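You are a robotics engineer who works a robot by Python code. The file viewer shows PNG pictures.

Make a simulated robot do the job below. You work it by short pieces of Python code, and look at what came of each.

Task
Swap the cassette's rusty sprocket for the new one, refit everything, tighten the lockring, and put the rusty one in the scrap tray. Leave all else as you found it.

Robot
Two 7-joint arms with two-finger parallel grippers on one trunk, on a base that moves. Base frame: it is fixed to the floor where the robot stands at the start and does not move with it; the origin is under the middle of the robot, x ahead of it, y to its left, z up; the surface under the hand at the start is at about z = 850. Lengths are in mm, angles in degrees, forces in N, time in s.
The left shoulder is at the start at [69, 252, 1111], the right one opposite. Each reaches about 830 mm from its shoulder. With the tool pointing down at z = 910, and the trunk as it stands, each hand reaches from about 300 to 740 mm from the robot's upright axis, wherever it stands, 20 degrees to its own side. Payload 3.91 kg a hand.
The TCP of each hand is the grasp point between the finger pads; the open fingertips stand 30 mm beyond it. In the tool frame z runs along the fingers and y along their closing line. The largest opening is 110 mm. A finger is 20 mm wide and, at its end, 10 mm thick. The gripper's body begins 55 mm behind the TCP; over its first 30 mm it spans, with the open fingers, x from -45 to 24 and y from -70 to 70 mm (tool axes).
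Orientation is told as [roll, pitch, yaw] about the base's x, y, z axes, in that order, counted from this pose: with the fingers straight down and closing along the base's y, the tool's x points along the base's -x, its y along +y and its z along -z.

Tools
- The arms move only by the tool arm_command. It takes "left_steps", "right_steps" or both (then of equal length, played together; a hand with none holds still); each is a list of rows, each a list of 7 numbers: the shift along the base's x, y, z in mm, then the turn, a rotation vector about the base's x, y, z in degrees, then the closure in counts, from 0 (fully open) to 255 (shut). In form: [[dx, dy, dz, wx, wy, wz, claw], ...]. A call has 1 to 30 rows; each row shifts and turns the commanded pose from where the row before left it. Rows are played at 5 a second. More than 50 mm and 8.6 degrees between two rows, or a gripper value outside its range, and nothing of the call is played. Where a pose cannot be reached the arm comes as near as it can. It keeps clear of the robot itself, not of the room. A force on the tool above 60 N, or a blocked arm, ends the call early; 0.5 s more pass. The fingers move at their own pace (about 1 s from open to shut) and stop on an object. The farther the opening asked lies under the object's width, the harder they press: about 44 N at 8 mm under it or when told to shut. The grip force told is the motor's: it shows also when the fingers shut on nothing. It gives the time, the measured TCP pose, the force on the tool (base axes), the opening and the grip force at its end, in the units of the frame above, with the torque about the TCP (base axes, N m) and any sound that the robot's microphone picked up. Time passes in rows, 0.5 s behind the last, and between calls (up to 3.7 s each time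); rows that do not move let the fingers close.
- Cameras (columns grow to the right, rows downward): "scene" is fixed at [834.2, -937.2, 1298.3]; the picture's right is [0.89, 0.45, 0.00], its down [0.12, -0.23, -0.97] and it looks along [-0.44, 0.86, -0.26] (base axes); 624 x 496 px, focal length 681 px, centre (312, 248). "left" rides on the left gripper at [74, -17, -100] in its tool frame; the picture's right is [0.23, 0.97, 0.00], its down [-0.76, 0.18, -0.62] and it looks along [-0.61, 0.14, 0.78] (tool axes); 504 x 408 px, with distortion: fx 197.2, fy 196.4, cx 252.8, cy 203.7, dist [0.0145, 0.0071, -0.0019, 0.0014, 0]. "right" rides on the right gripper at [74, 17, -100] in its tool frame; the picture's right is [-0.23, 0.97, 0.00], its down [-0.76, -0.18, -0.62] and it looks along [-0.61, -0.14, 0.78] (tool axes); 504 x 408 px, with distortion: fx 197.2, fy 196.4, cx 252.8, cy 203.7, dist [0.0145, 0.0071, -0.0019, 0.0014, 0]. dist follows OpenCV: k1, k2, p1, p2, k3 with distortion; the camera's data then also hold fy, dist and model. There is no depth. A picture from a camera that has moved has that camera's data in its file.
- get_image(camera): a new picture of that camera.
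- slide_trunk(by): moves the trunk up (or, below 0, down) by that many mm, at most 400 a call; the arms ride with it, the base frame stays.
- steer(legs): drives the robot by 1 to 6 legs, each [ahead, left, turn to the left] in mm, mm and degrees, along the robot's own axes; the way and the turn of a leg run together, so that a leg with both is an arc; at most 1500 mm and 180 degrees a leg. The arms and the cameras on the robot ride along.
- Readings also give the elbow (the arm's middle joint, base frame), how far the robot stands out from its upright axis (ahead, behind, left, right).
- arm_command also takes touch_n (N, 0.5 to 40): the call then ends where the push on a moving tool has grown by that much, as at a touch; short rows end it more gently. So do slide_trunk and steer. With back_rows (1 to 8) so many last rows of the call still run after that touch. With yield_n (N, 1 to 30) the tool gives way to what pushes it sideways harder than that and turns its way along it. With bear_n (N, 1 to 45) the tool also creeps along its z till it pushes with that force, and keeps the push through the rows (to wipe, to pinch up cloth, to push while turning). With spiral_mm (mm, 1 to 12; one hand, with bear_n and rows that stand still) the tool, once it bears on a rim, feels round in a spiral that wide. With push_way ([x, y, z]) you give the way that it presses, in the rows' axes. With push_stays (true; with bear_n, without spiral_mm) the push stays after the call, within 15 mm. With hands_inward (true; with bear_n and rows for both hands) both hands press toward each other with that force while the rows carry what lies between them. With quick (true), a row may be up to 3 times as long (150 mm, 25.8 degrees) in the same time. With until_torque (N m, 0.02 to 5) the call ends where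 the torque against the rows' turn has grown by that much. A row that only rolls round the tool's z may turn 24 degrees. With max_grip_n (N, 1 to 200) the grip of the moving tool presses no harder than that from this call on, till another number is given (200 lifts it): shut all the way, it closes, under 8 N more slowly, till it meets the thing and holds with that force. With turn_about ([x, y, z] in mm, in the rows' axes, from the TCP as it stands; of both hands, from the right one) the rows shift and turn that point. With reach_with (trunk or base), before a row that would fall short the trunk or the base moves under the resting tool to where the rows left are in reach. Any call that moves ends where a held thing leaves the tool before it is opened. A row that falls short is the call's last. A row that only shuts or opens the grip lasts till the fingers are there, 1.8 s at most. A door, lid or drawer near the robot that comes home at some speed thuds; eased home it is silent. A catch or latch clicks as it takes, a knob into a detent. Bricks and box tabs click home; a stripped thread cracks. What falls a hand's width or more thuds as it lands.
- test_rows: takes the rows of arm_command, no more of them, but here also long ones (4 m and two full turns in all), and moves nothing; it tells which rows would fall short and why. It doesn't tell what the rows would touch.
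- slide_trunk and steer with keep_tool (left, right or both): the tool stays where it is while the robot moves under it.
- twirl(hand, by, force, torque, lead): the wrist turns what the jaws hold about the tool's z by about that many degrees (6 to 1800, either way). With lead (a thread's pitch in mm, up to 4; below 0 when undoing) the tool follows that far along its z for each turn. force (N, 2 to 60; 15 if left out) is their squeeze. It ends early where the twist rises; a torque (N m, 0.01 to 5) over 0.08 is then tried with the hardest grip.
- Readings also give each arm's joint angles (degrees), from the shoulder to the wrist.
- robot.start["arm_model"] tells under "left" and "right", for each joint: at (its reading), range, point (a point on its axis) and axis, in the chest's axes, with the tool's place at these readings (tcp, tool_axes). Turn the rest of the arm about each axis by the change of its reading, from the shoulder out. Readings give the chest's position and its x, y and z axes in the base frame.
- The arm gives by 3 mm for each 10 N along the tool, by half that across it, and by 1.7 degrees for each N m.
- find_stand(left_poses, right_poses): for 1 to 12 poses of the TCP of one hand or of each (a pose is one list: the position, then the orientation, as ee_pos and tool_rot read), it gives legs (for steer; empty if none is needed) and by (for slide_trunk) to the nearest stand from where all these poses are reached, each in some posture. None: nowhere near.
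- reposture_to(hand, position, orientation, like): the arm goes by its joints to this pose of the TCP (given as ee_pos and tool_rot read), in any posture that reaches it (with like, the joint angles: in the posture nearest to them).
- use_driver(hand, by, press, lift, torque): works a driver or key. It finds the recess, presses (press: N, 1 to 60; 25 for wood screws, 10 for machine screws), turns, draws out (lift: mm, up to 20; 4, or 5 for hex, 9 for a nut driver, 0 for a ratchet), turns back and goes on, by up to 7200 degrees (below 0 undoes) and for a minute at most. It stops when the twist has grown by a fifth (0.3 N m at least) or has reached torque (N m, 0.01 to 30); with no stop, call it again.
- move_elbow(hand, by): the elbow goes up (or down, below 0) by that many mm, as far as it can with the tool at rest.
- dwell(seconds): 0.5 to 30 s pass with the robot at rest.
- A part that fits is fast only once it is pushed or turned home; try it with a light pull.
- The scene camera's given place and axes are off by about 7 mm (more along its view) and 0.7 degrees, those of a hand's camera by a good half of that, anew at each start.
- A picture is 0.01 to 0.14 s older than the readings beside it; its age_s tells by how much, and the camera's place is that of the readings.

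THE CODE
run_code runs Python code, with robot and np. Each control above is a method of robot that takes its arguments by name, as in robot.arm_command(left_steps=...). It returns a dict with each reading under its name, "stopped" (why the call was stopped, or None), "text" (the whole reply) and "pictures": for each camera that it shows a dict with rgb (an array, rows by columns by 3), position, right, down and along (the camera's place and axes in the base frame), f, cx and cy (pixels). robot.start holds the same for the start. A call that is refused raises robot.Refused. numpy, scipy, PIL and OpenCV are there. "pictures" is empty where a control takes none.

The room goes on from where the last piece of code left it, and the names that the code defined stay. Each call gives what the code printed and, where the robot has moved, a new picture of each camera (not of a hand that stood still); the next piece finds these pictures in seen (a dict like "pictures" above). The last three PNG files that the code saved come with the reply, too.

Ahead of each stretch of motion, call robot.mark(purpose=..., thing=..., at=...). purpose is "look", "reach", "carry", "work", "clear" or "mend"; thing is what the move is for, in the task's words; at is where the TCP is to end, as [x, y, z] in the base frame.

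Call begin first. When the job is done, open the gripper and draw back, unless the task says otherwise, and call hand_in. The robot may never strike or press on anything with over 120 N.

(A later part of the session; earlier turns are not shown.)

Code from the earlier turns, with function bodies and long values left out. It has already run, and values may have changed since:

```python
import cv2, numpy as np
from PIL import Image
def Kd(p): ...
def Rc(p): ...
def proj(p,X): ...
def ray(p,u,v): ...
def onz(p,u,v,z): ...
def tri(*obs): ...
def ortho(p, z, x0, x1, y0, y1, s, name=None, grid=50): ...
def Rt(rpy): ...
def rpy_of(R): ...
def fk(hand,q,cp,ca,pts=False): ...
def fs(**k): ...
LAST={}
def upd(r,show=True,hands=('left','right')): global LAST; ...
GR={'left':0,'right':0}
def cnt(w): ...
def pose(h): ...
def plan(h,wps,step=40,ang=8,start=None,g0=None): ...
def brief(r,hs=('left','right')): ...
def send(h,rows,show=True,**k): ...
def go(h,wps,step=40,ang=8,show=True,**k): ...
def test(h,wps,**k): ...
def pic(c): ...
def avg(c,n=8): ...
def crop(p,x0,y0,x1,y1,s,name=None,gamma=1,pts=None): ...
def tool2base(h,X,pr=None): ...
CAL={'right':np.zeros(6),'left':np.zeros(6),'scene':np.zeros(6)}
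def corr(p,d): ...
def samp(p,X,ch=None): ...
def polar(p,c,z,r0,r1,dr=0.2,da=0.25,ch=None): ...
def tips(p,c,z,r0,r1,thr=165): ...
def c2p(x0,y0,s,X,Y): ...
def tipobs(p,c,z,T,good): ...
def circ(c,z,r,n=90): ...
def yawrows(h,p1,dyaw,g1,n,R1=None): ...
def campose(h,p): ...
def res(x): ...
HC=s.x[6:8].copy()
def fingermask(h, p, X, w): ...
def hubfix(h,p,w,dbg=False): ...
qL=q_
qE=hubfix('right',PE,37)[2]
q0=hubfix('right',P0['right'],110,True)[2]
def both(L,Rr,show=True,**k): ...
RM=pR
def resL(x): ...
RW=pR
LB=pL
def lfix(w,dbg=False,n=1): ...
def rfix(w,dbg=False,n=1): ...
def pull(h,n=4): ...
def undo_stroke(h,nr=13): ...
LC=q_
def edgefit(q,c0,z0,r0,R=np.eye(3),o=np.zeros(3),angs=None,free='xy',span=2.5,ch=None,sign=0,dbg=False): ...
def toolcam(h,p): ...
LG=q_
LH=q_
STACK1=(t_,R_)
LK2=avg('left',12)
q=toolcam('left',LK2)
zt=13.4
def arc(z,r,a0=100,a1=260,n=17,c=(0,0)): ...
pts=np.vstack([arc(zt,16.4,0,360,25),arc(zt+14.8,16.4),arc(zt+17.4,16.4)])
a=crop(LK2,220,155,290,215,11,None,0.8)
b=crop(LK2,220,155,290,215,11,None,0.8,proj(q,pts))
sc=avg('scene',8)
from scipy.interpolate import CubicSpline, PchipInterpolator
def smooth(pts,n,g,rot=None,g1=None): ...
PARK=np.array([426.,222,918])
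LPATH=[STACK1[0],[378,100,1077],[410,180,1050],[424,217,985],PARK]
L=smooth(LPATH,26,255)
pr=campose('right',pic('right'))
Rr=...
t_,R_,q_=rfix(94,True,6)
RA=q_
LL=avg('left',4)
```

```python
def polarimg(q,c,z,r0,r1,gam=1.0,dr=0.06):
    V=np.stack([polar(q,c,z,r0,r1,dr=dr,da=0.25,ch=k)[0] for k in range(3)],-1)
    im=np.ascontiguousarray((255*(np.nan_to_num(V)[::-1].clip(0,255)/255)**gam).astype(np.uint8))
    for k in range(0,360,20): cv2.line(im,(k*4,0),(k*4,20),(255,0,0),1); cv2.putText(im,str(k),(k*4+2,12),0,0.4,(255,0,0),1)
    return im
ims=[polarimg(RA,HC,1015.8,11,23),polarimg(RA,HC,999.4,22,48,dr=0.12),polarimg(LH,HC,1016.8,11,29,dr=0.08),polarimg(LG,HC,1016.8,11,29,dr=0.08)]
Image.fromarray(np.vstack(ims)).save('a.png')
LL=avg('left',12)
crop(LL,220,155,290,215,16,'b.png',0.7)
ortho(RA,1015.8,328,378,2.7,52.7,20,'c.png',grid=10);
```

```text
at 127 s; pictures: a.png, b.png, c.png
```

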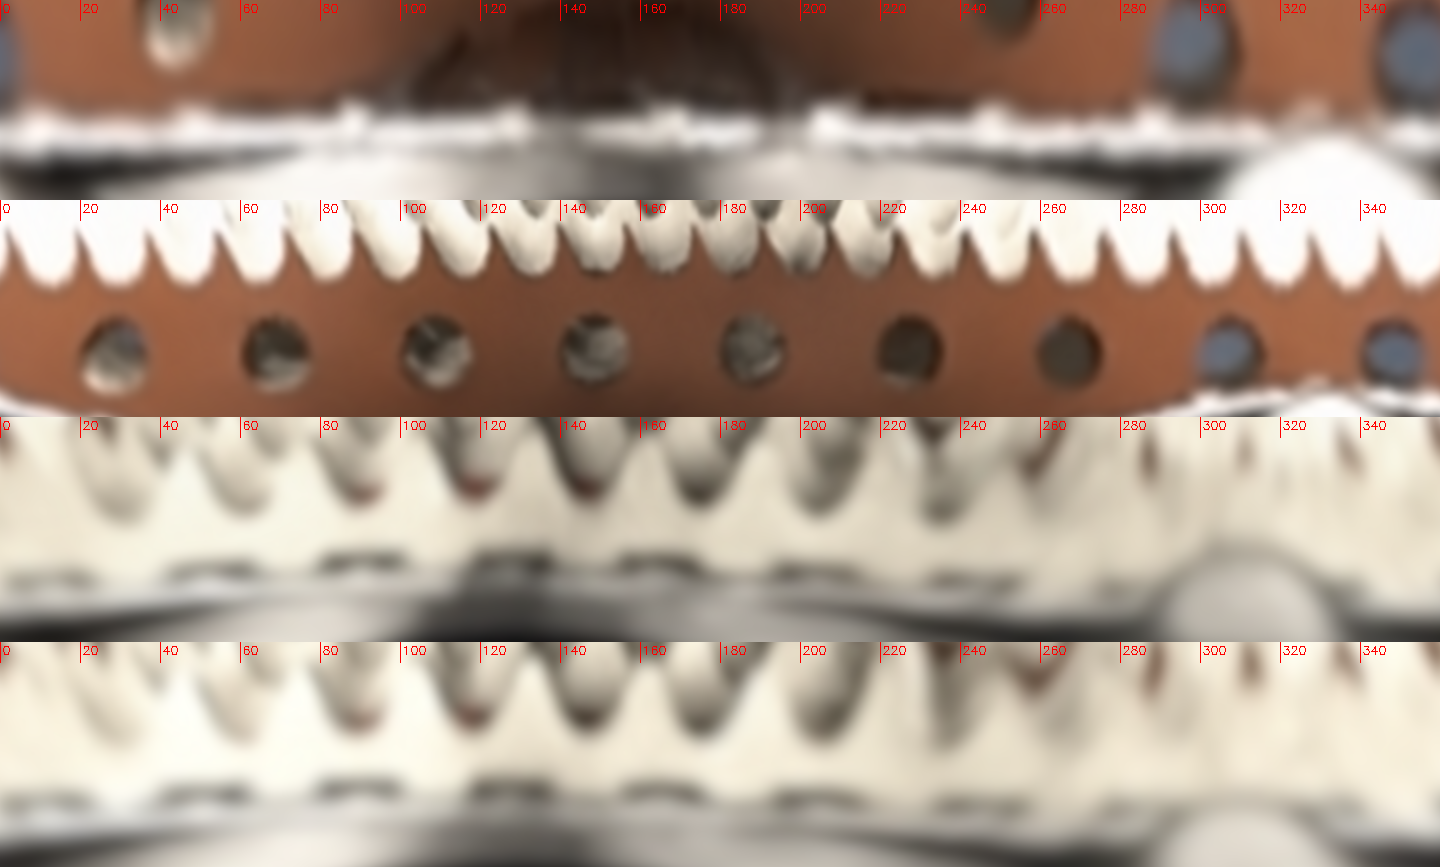

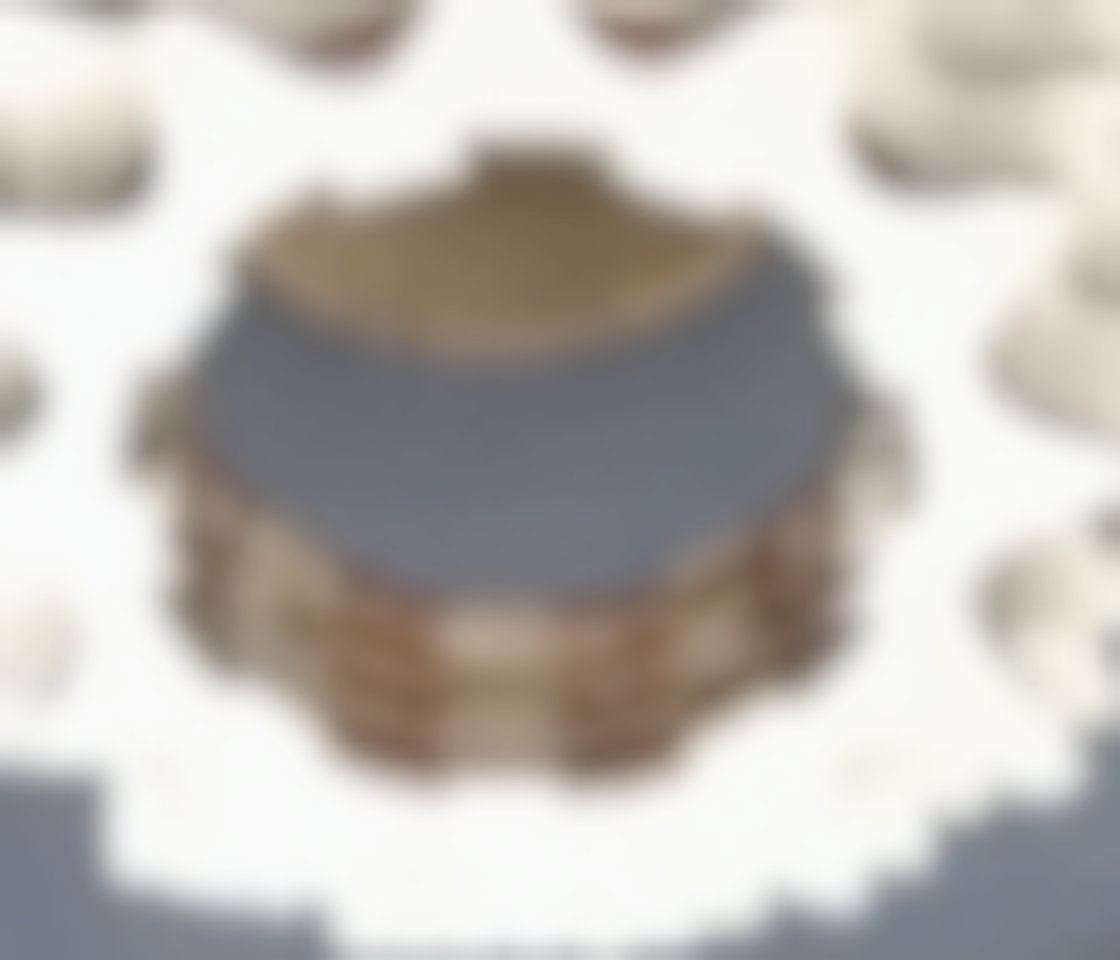

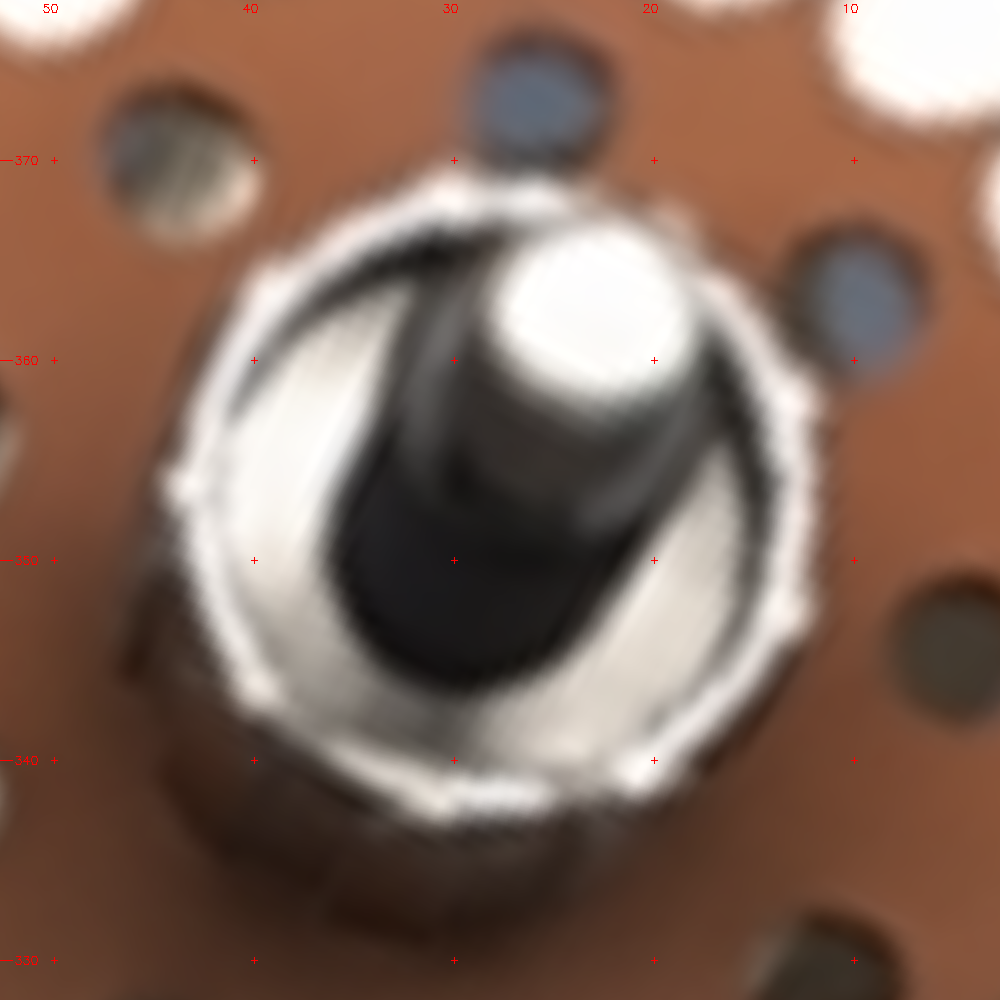

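```python
robot.mark(purpose='reach',thing='rusty sprocket',at=[353.3,27.7,1025.5])
g=GR['right']
r=send('right',smooth([[0,0,0],[-0.7,-1.55,-34]],6,g,[0,-0.1,-4.3]),show=False)
t_,R_,q_=rfix(94,True)
d=np.r_[HC,0]-t_
rows=[[d[0]/2,d[1]/2,-2.5,0,0,0,g]]*2+[[0,0,-0.8,0,0,0,g]]*int(np.ceil((t_[2]-5-1022.6)/0.8))
r=send('right',rows,touch_n=2.5)
t_,R_,q_=rfix(94,True,3); RB=q_
crop(q_,160,100,350,240,7,'a.png',0.8)
crop(avg('scene',3),270,210,365,285,12,'b.png',0.7);
```

```text
28 teeth, rms 0.18 off [-0.49  0.5   1.3 ]
right fix [ 353.97   26.63 1035.76] [ -0.06   0.2  -19.2 ]
t 131.5 stopped: stopped in row 11 (right hand): the force on the tool changed by as much as was asked; the commanded pose now lies on the row's line, as far along as the tool got
right [352.1, 28.4, 1024.3] [-0.1, 0.1, -19.0] F [0.3, 0.3, 0.5] M [-0.01, -0.03, 0.02] w 94.0 gf 0.0 q [100.0, 10.0, -89.9, 106.5, -93.4, 90.6, -64.5]
  > right joints allow a turn about the tool's z of: [240.0, -100.0]
  > stopped in row 11 (right hand): the force on the tool changed by as much as was asked; the commanded pose now lies on the row's line, as far along as the tool got
26 teeth, rms 0.162 off [-0.07  0.12  0.99]
right fix [ 352.41   28.39 1025.02] [ -0.13   0.09 -19.09]
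at 132 s; pictures: scene, right, a.png, b.png
```

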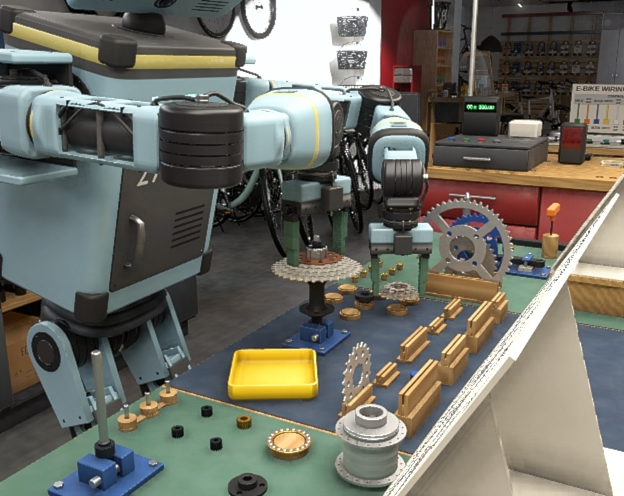

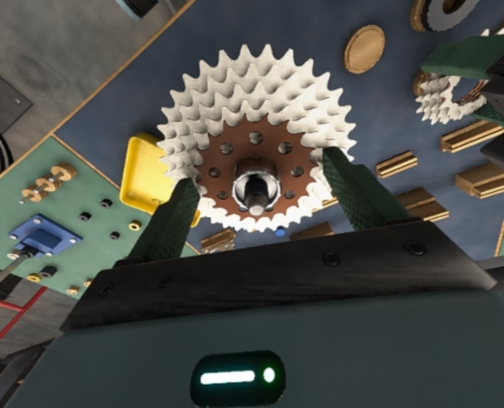

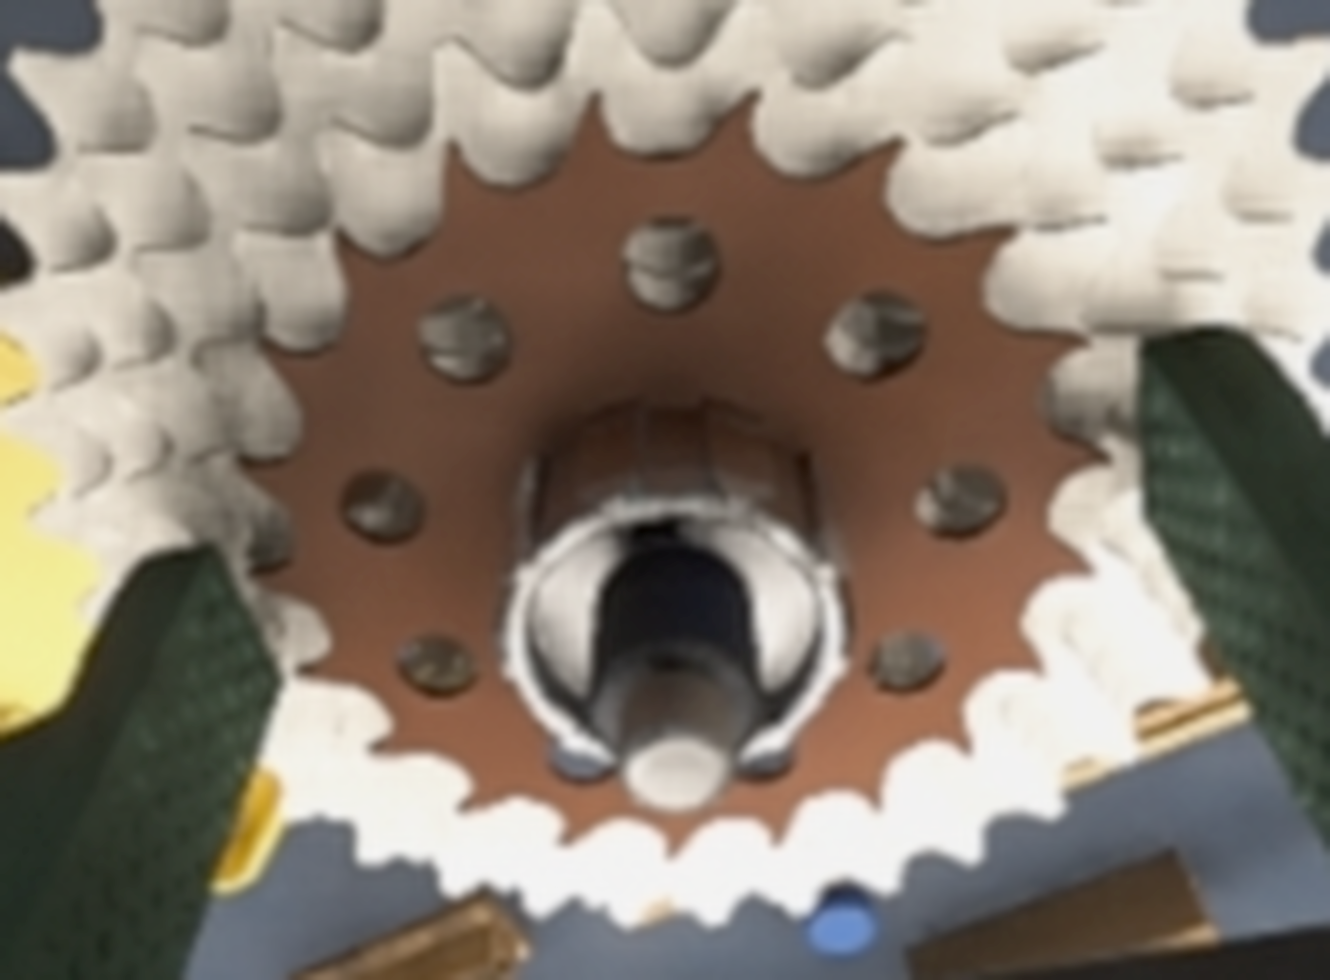

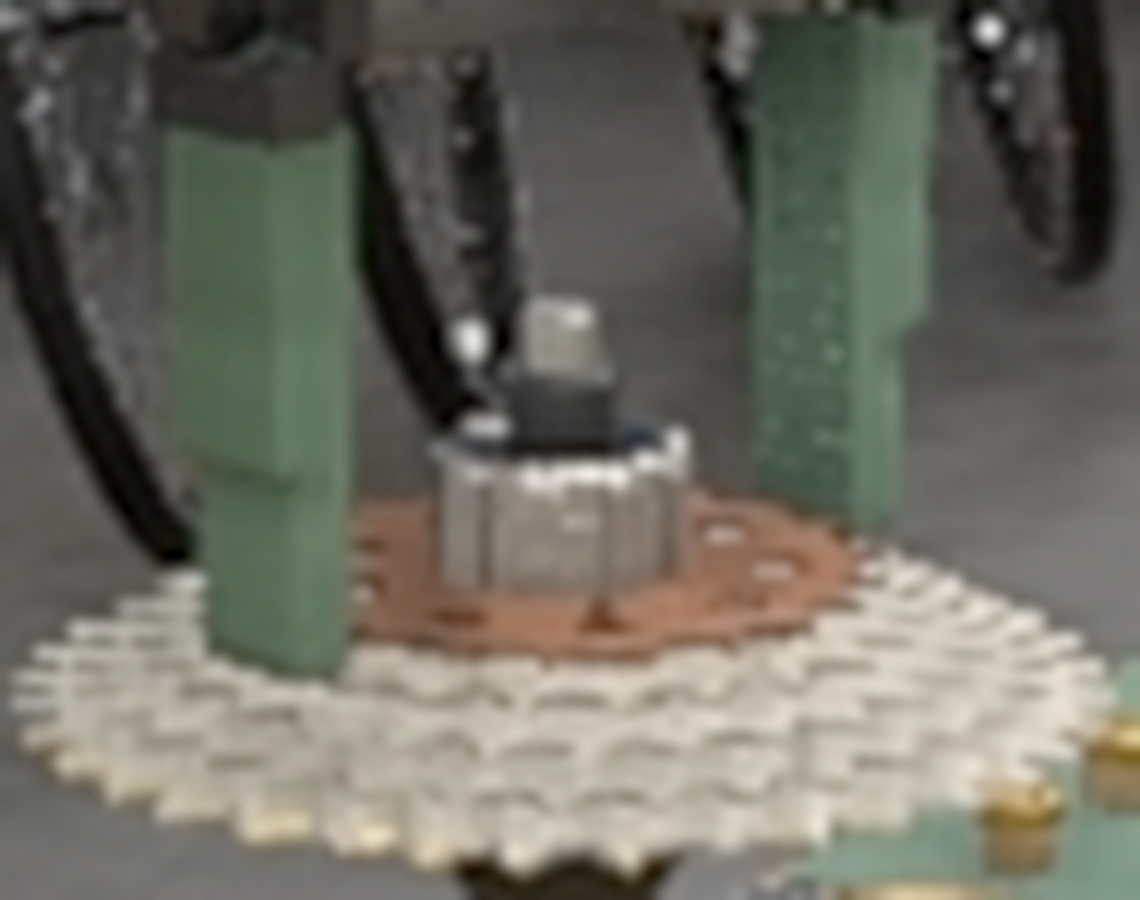

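```python
r=send('right',[[0.6,-0.5,0.3,0,0,0,GR['right']],[0,0,0,0,0,0,255],[0,0,0,0,0,0,255],[0,0,0,0,0,0,255]])
t_,R_,q_=rfix(87,True,3); RC=q_
robot.mark(purpose='carry',thing='rusty sprocket',at=[353.3,27.7,1075])
r=send('right',[[0,0,1.5,0,0,0,255]]*2+[[0,0,3,0,0,0,255]]*6+[[0,0,5,0,0,0,255]]*6,touch_n=7)
t_,R_,q_=rfix(87,True,6); RD=q_
crop(q_,160,80,350,240,7,'a.png',0.8)
crop(avg('scene',6),275,205,360,285,14,'b.png',0.7);
```

```text
t 132.6 stopped: None
right [352.5, 28.1, 1024.4] [0.1, -0.1, -19.0] F [0.2, -0.3, 0.3] M [0.02, 0.0, 0.02] w 86.7 gf 43.5 q [100.0, 10.1, -89.9, 106.8, -93.7, 90.5, -64.4]
  > left_mean force: [0.09, 0.17, -1.4]
  > right_mean force: [-0.95, -0.53, -0.34]
  > right joints allow a turn about the tool's z of: [240.0, -100.0]
25 teeth, rms 0.237 off [-0.19  0.53 -0.06]
right fix [ 352.67   27.99 1025.1 ] [  0.13  -0.23 -19.23]
t 135.8 stopped: None
right [354.1, 25.5, 1076.5] [0.0, 0.0, -19.1] F [-0.2, -0.1, -0.2] M [0.02, 0.02, 0.02] w 86.7 gf 43.8 q [104.4, 10.2, -85.3, 106.5, -88.0, 94.4, -64.5]
  > right joints allow a turn about the tool's z of: [250.0, -100.0]
20 teeth, rms 0.11699999999999999 off [1.37 0.13 2.74]
right fix [ 354.35   26.48 1076.76] [  0.09   0.04 -19.23]
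at 136 s; pictures: scene, right, a.png, b.png
```

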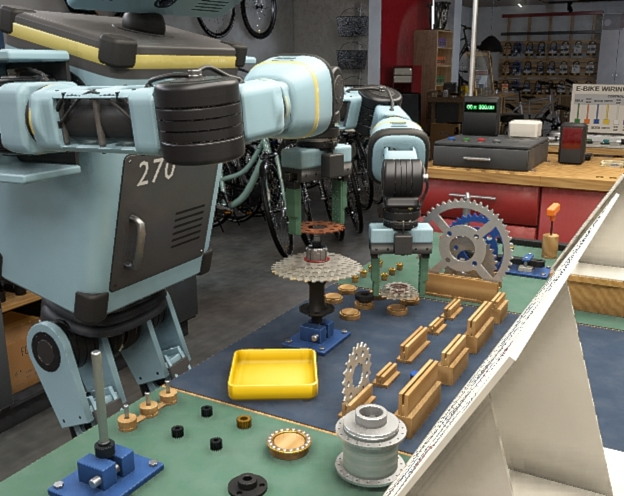

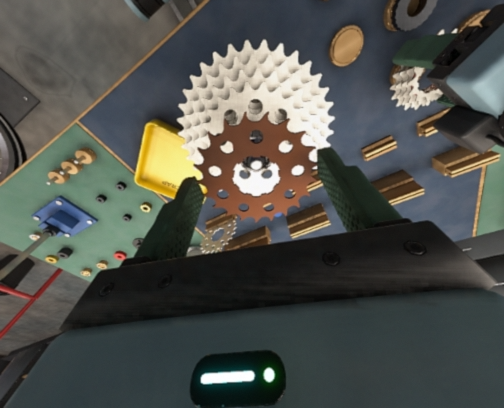

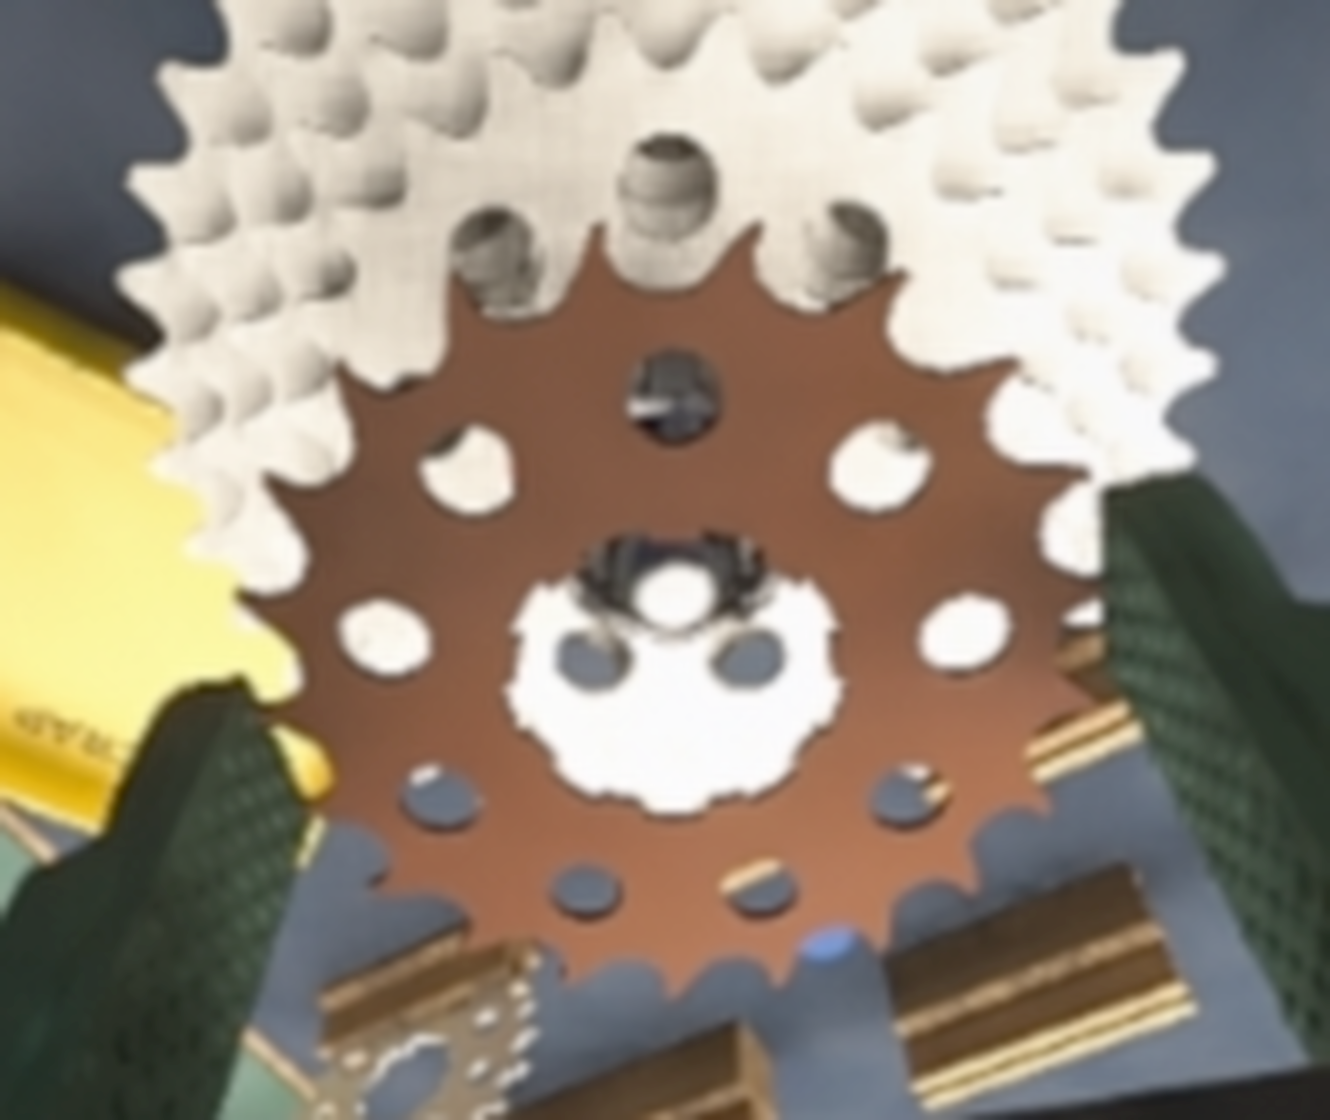

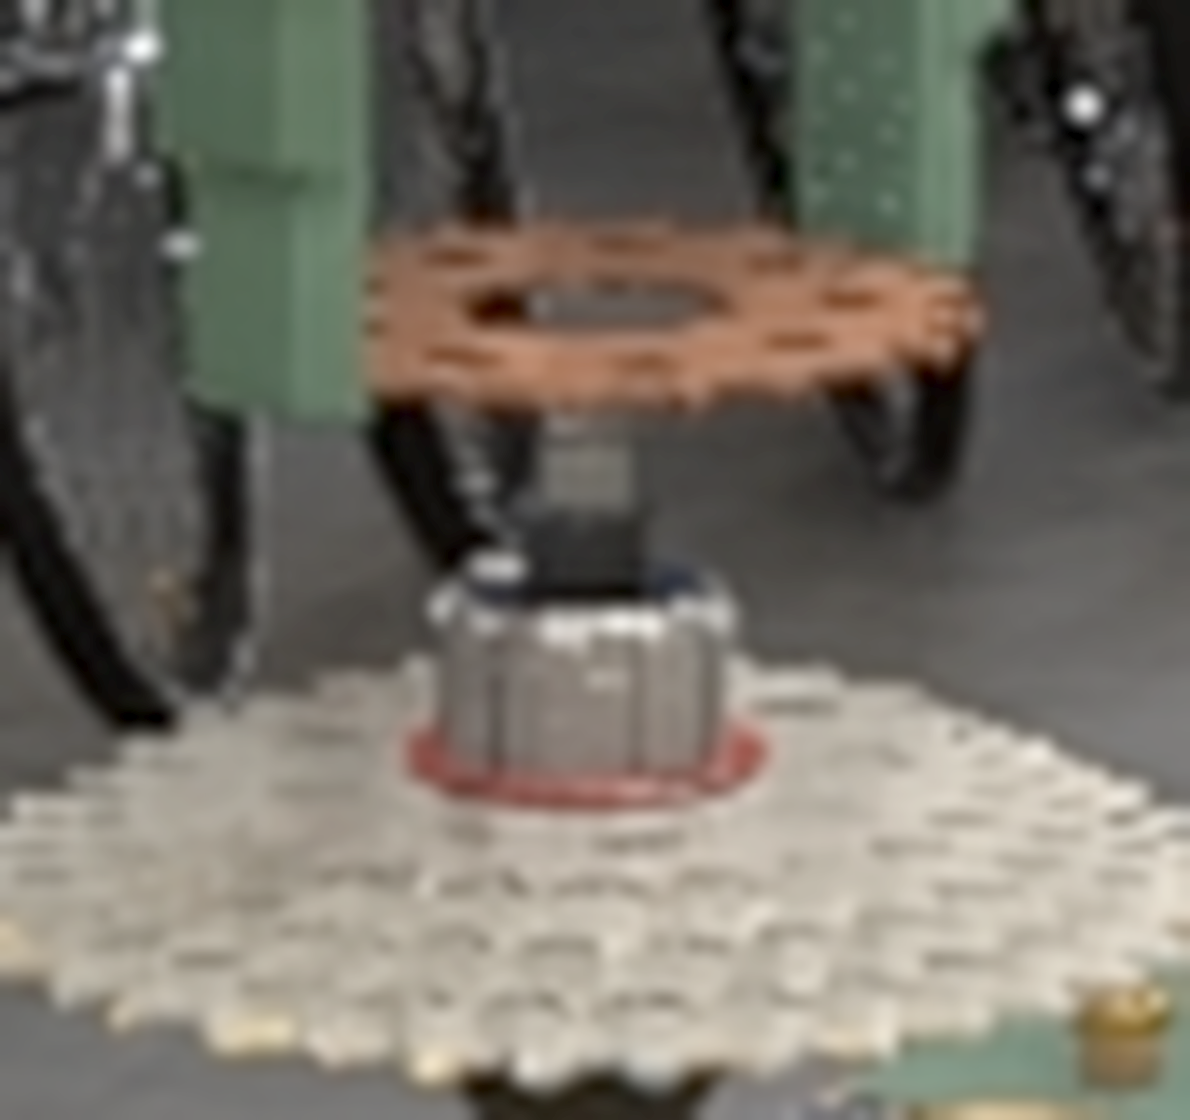

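```python
zr=1076.76-25.6
c=np.array([354.35,26.48])+(HC-np.array([352.67,27.99]))
ortho(RD,zr,c[0]-25,c[0]+25,c[1]-25,c[1]+25,18,'a.png',grid=0)
Image.fromarray(np.vstack([polarimg(RD,c,zr,11,23,dr=0.05),polarimg(RD,c,zr-1.8,11,23,dr=0.05)])).save('b.png')
Image.fromarray(np.hstack([ortho(q0,z,260,470,-240,-30,3.4,None,grid=20) for z in (853,874)])).save('c.png')
print(tri((q0,*c2p(0,0,3,757,360)),(qL,*(191,67))))
```

```text
(array([ 828.3, -230.3, -694.6]), [array([ 2.5, -5.1]), array([-6.6, -1. ])])
at 136 s; pictures: a.png, b.png, c.png
```

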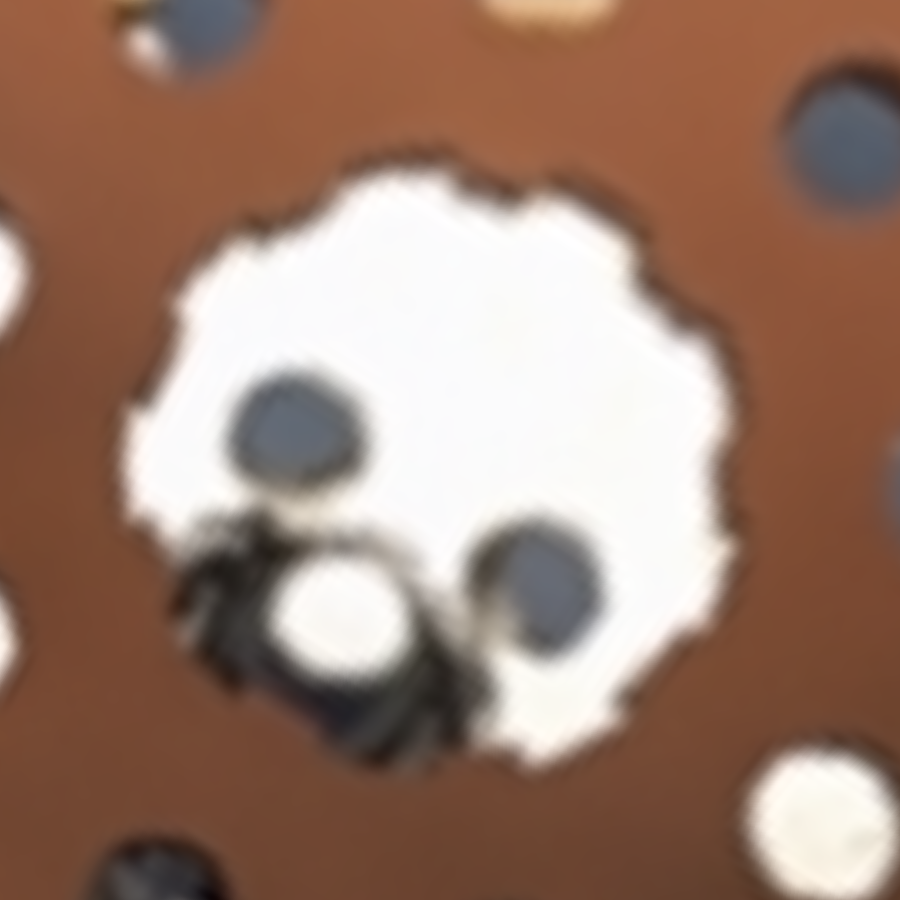

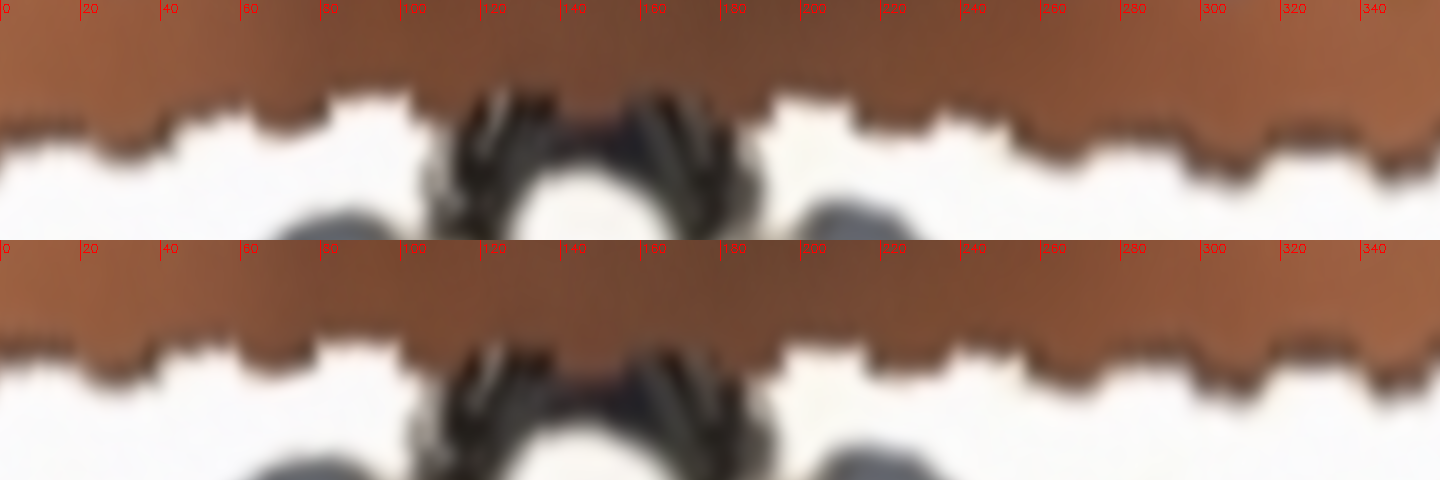

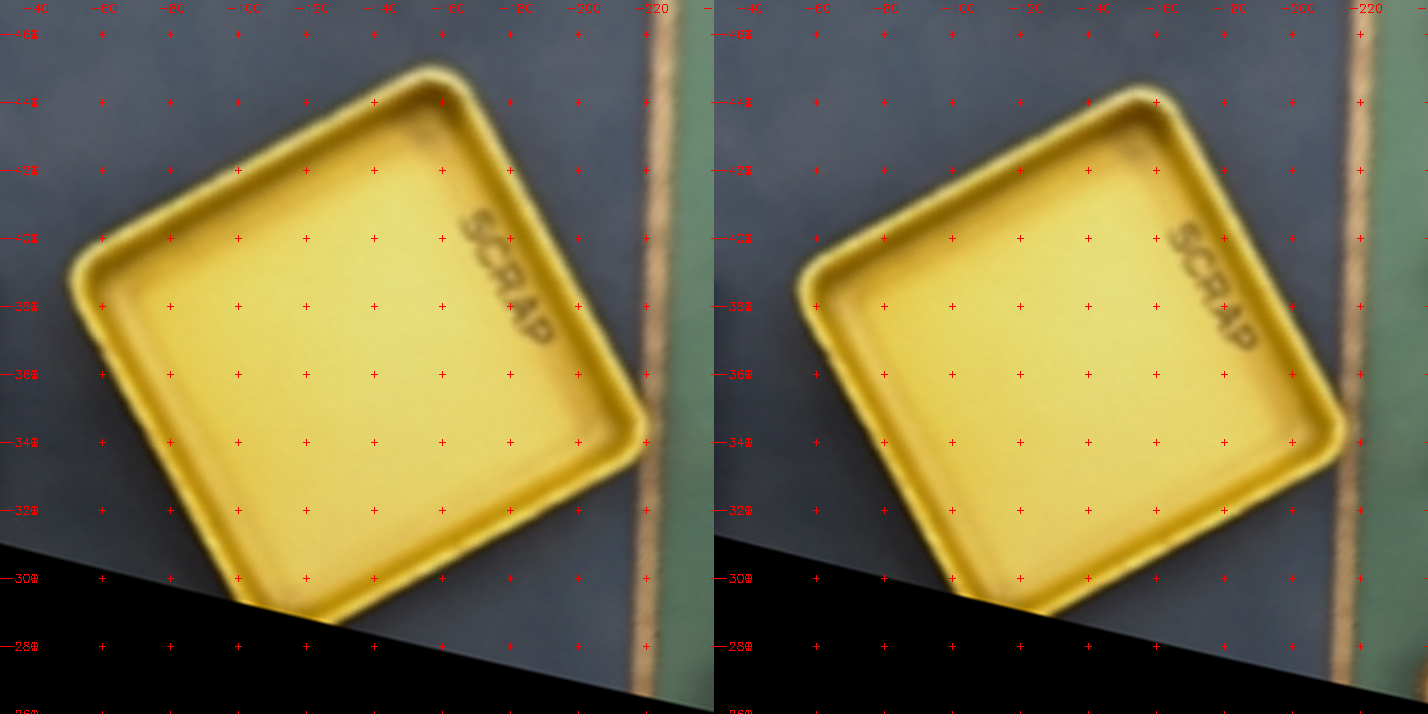

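```python
robot.mark(purpose='carry',thing='rusty sprocket',at=[363.5,-138,883])
rows=smooth([t_,[360,-80,1072],[363.5,-134,1030],[363.5,-138,970],[363.5,-138,897]],14,255,[0,0,4.2])
print(robot.test_rows(right_steps=rows)['text'])
r=send('right',rows)
p=pic('right'); print(campose('right',p)[0])
```

```text
every row is in reach
t 138.9 stopped: None
right [361.7, -137.0, 894.3] [-0.1, 0.4, -14.8] F [0.0, -0.1, -0.8] M [-0.03, 0.01, -0.05] w 86.7 gf 43.6 q [85.7, 37.6, -97.0, 117.0, -110.7, 80.9, -83.3]
  > right joints allow a turn about the tool's z of: [270.0, -90.0]
[ 360.96806318 -137.59457736  894.83324368]
at 139 s; pictures: scene, right
```

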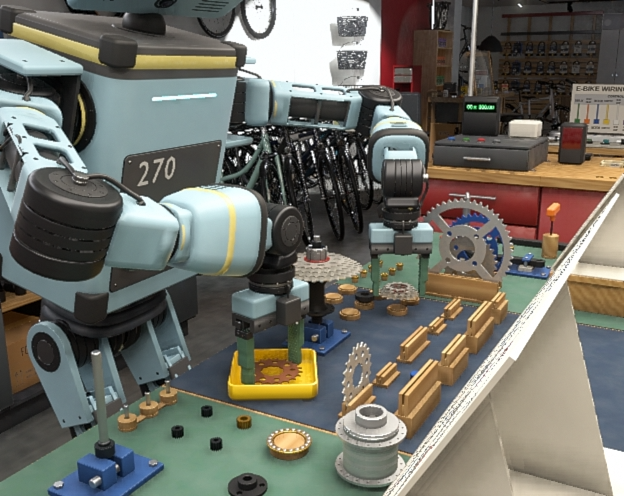

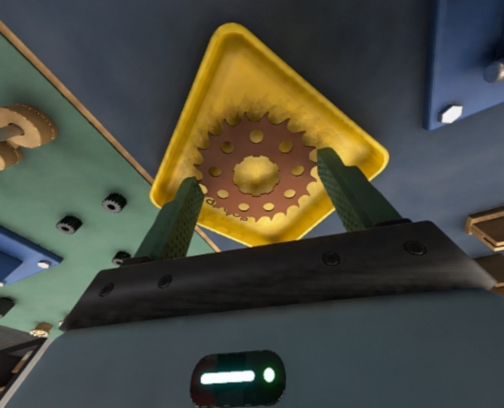

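```python
r=send('right',[[0.8,0,-2.5,0,0,0,255]]*2+[[0,0,-1.2,0,0,0,255]]*9,touch_n=2.5)
if r['stopped']:
    robot.mark(purpose='clear',thing='rusty sprocket',at=[363,-138,935])
    g=cnt(93)
    r=send('right',[[0,0,0.5,0,0,0,g],[0,0,0,0,0,0,g],[0,0,8,0,0,0,g],[0,0,20,0,0,0,g],[0,-2,22,0,0,0,g]])
    p=pic('right'); print(campose('right',p)[0])
LL2=avg('left',4); Image.fromarray(np.hstack([crop(x,185,115,325,225,5,None,0.9) for x in (LL,LL2)])).save('a.png')
```

```text
t 141.4 stopped: stopped in row 10 (right hand): the force on the tool changed by as much as was asked; the commanded pose now lies on the row's line, as far along as the tool got
right [362.9, -136.7, 884.0] [0.0, 0.3, -14.9] F [-0.4, 0.1, 0.3] M [0.05, -0.03, 0.05] w 86.7 gf 44.1 q [84.8, 37.4, -97.5, 115.9, -111.8, 79.9, -83.7]
  > right joints allow a turn about the tool's z of: [280.0, -90.0]
  > stopped in row 10 (right hand): the force on the tool changed by as much as was asked; the commanded pose now lies on the row's line, as far along as the tool got
t 143.1 stopped: None
right [365.0, -140.5, 936.4] [0.0, 0.3, -14.9] F [0.6, 0.1, 0.5] M [0.01, 0.03, -0.02] w 92.6 gf 0.0 q [89.3, 39.1, -93.9, 119.9, -105.9, 84.4, -83.2]
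  > right joints allow a turn about the tool's z of: [270.0, -90.0]
[ 363.85839029 -141.55967183  935.44474042]
at 143 s; pictures: scene, right, a.png
```

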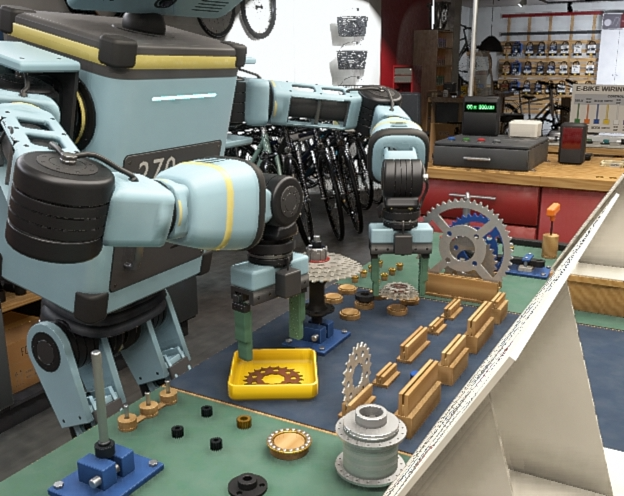

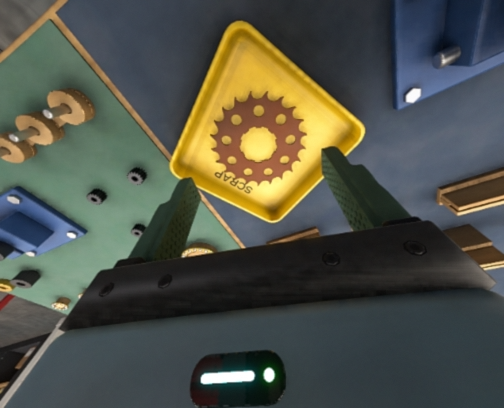

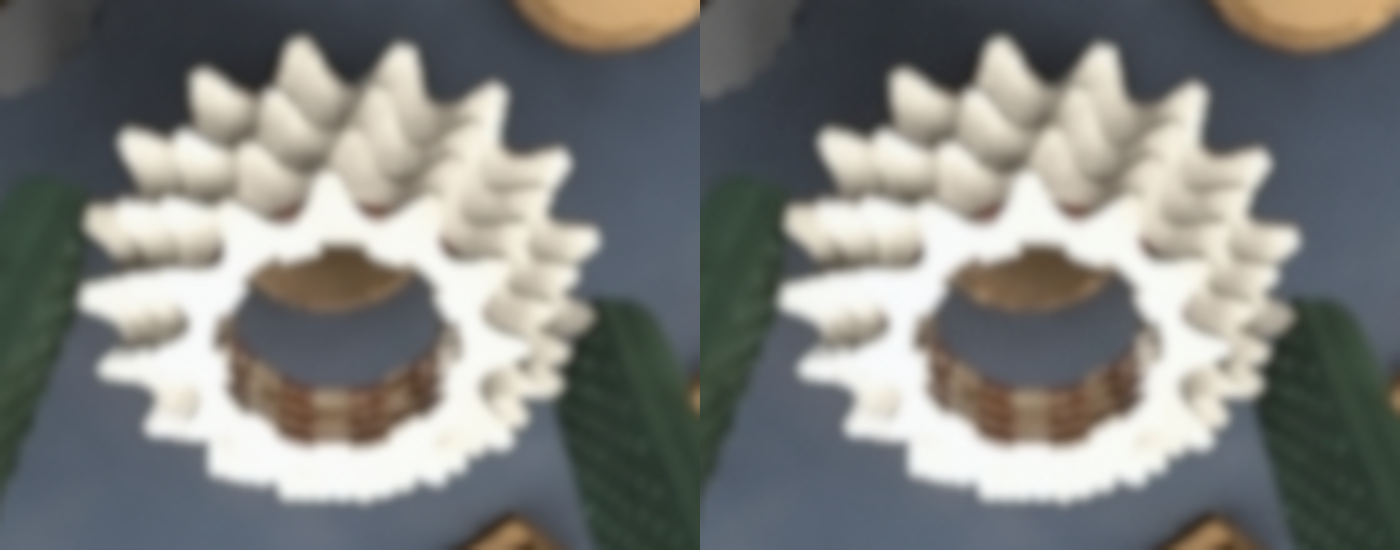

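```python
def planeimg(q,o,eu,ev,half,s,gam=1,marks=None):
    t=np.arange(-half,half,1/s); U,V=np.meshgrid(t,-t)
    W=np.array(o)+U.reshape(-1,1)*np.array(eu)+V.reshape(-1,1)*np.array(ev)
    uv=proj(q,W).astype(np.float32)
    im=cv2.remap(q['rgb'],uv[:,0].reshape(U.shape),uv[:,1].reshape(U.shape),cv2.INTER_CUBIC)
    im=np.ascontiguousarray((255*(im/255.)**gam).astype(np.uint8)); c=int(half*s)
    cv2.drawMarker(im,(c,c),(255,0,0),0,12,1)
    for r_ in (marks or []): cv2.circle(im,(c,c),int(r_*s),(255,0,255),1)
    return im
al=np.radians(1.8); eu=np.array([-np.sin(al),-np.cos(al),0]); ev=np.array([0,0,1.])
o=np.array([508.,-157.5,899])
qs=[q0,qL,qE,corr(RM,CAL['right']),corr(RW,CAL['right']),RA,hubfix('left',LB,37)[2],LC]
ims=[planeimg(q,o,eu,ev,58,3.2,0.8,[16.5,44.7]) for q in qs]
Image.fromarray(np.vstack([np.hstack(ims[:4]),np.hstack(ims[4:])])).save('a.png')
```

```text
at 143 s; pictures: a.png
```

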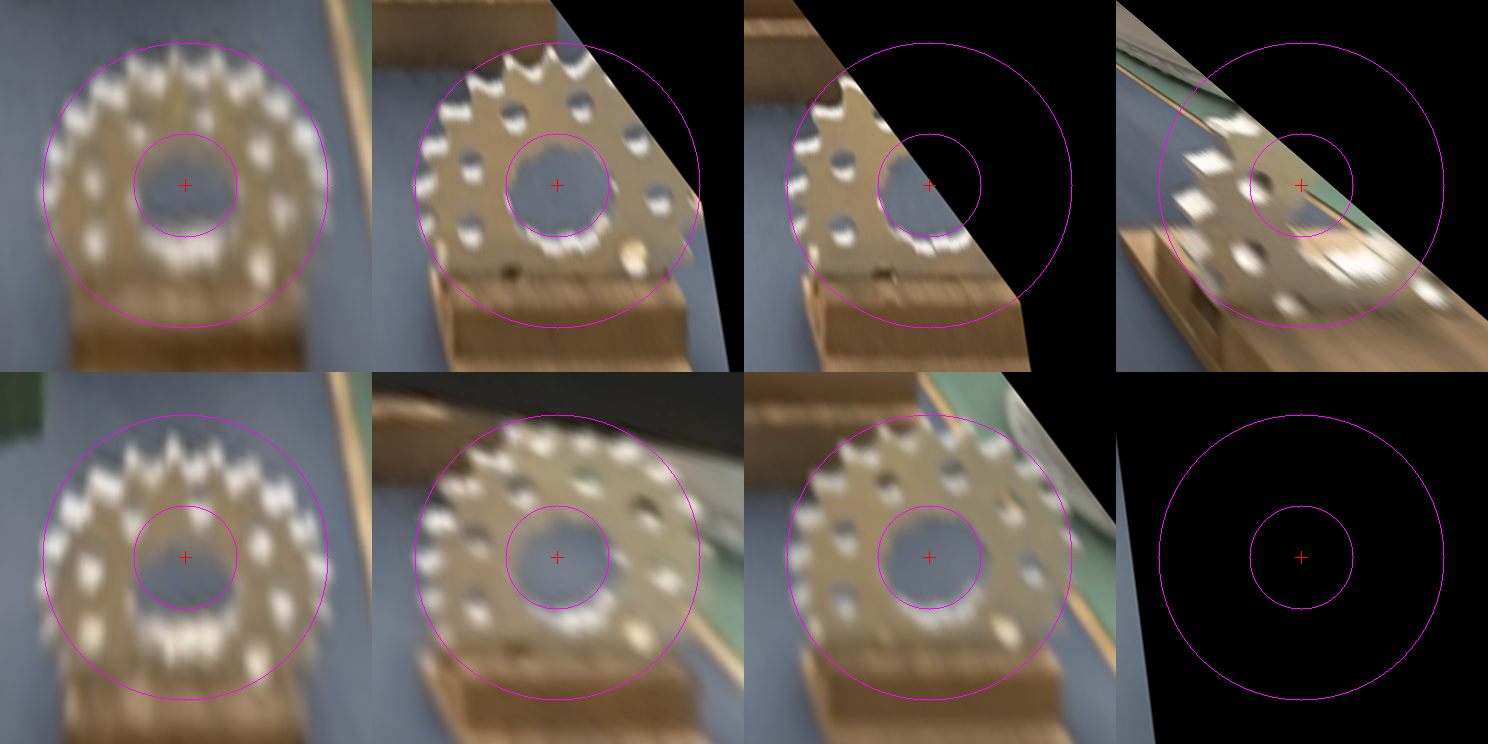

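```python
NC=np.array([507.,-158,896]); RN=Rt([0,-50,-1.8])
pre=NC-77*RN[:,2]; print(pre)
st=(np.array([364.3,-141,936]),campose('right',p)[1])
rows=plan('right',[([400,-150,950],[0,-22,-9],cnt(97),4),(pre,RN,cnt(100),5)],start=st)
print(robot.test_rows(right_steps=rows)['text'])
robot.mark(purpose='reach',thing='new sprocket',at=(NC-22*RN[:,2]).round().tolist())
r=send('right',rows)
RE=avg('right',6); qRE=corr(RE,CAL['right']); print(campose('right',RE)[0],rpy_of(campose('right',RE)[1]))
Image.fromarray(planeimg(qRE,NC,eu,ev,58,9,0.8,[16.5,44.7])).save('a.png')
```

```text
[ 448.04368362 -156.14722312  945.49464595]
every row is in reach
t 145.5 stopped: None
right [447.0, -154.4, 943.7] [-0.2, -50.4, -1.6] F [0.3, 0.4, -0.5] M [0.0, 0.01, 0.02] w 100.0 gf 0.1 q [101.1, 35.6, -122.1, 127.5, -164.0, 81.6, -65.1]
  > right joints allow a turn about the tool's z of: [240.0, -130.0]
[ 448.37058008 -154.31301429  943.30025811] [ -0.05137246 -50.35511478  -1.91751458]
at 146 s; pictures: scene, right, a.png
```

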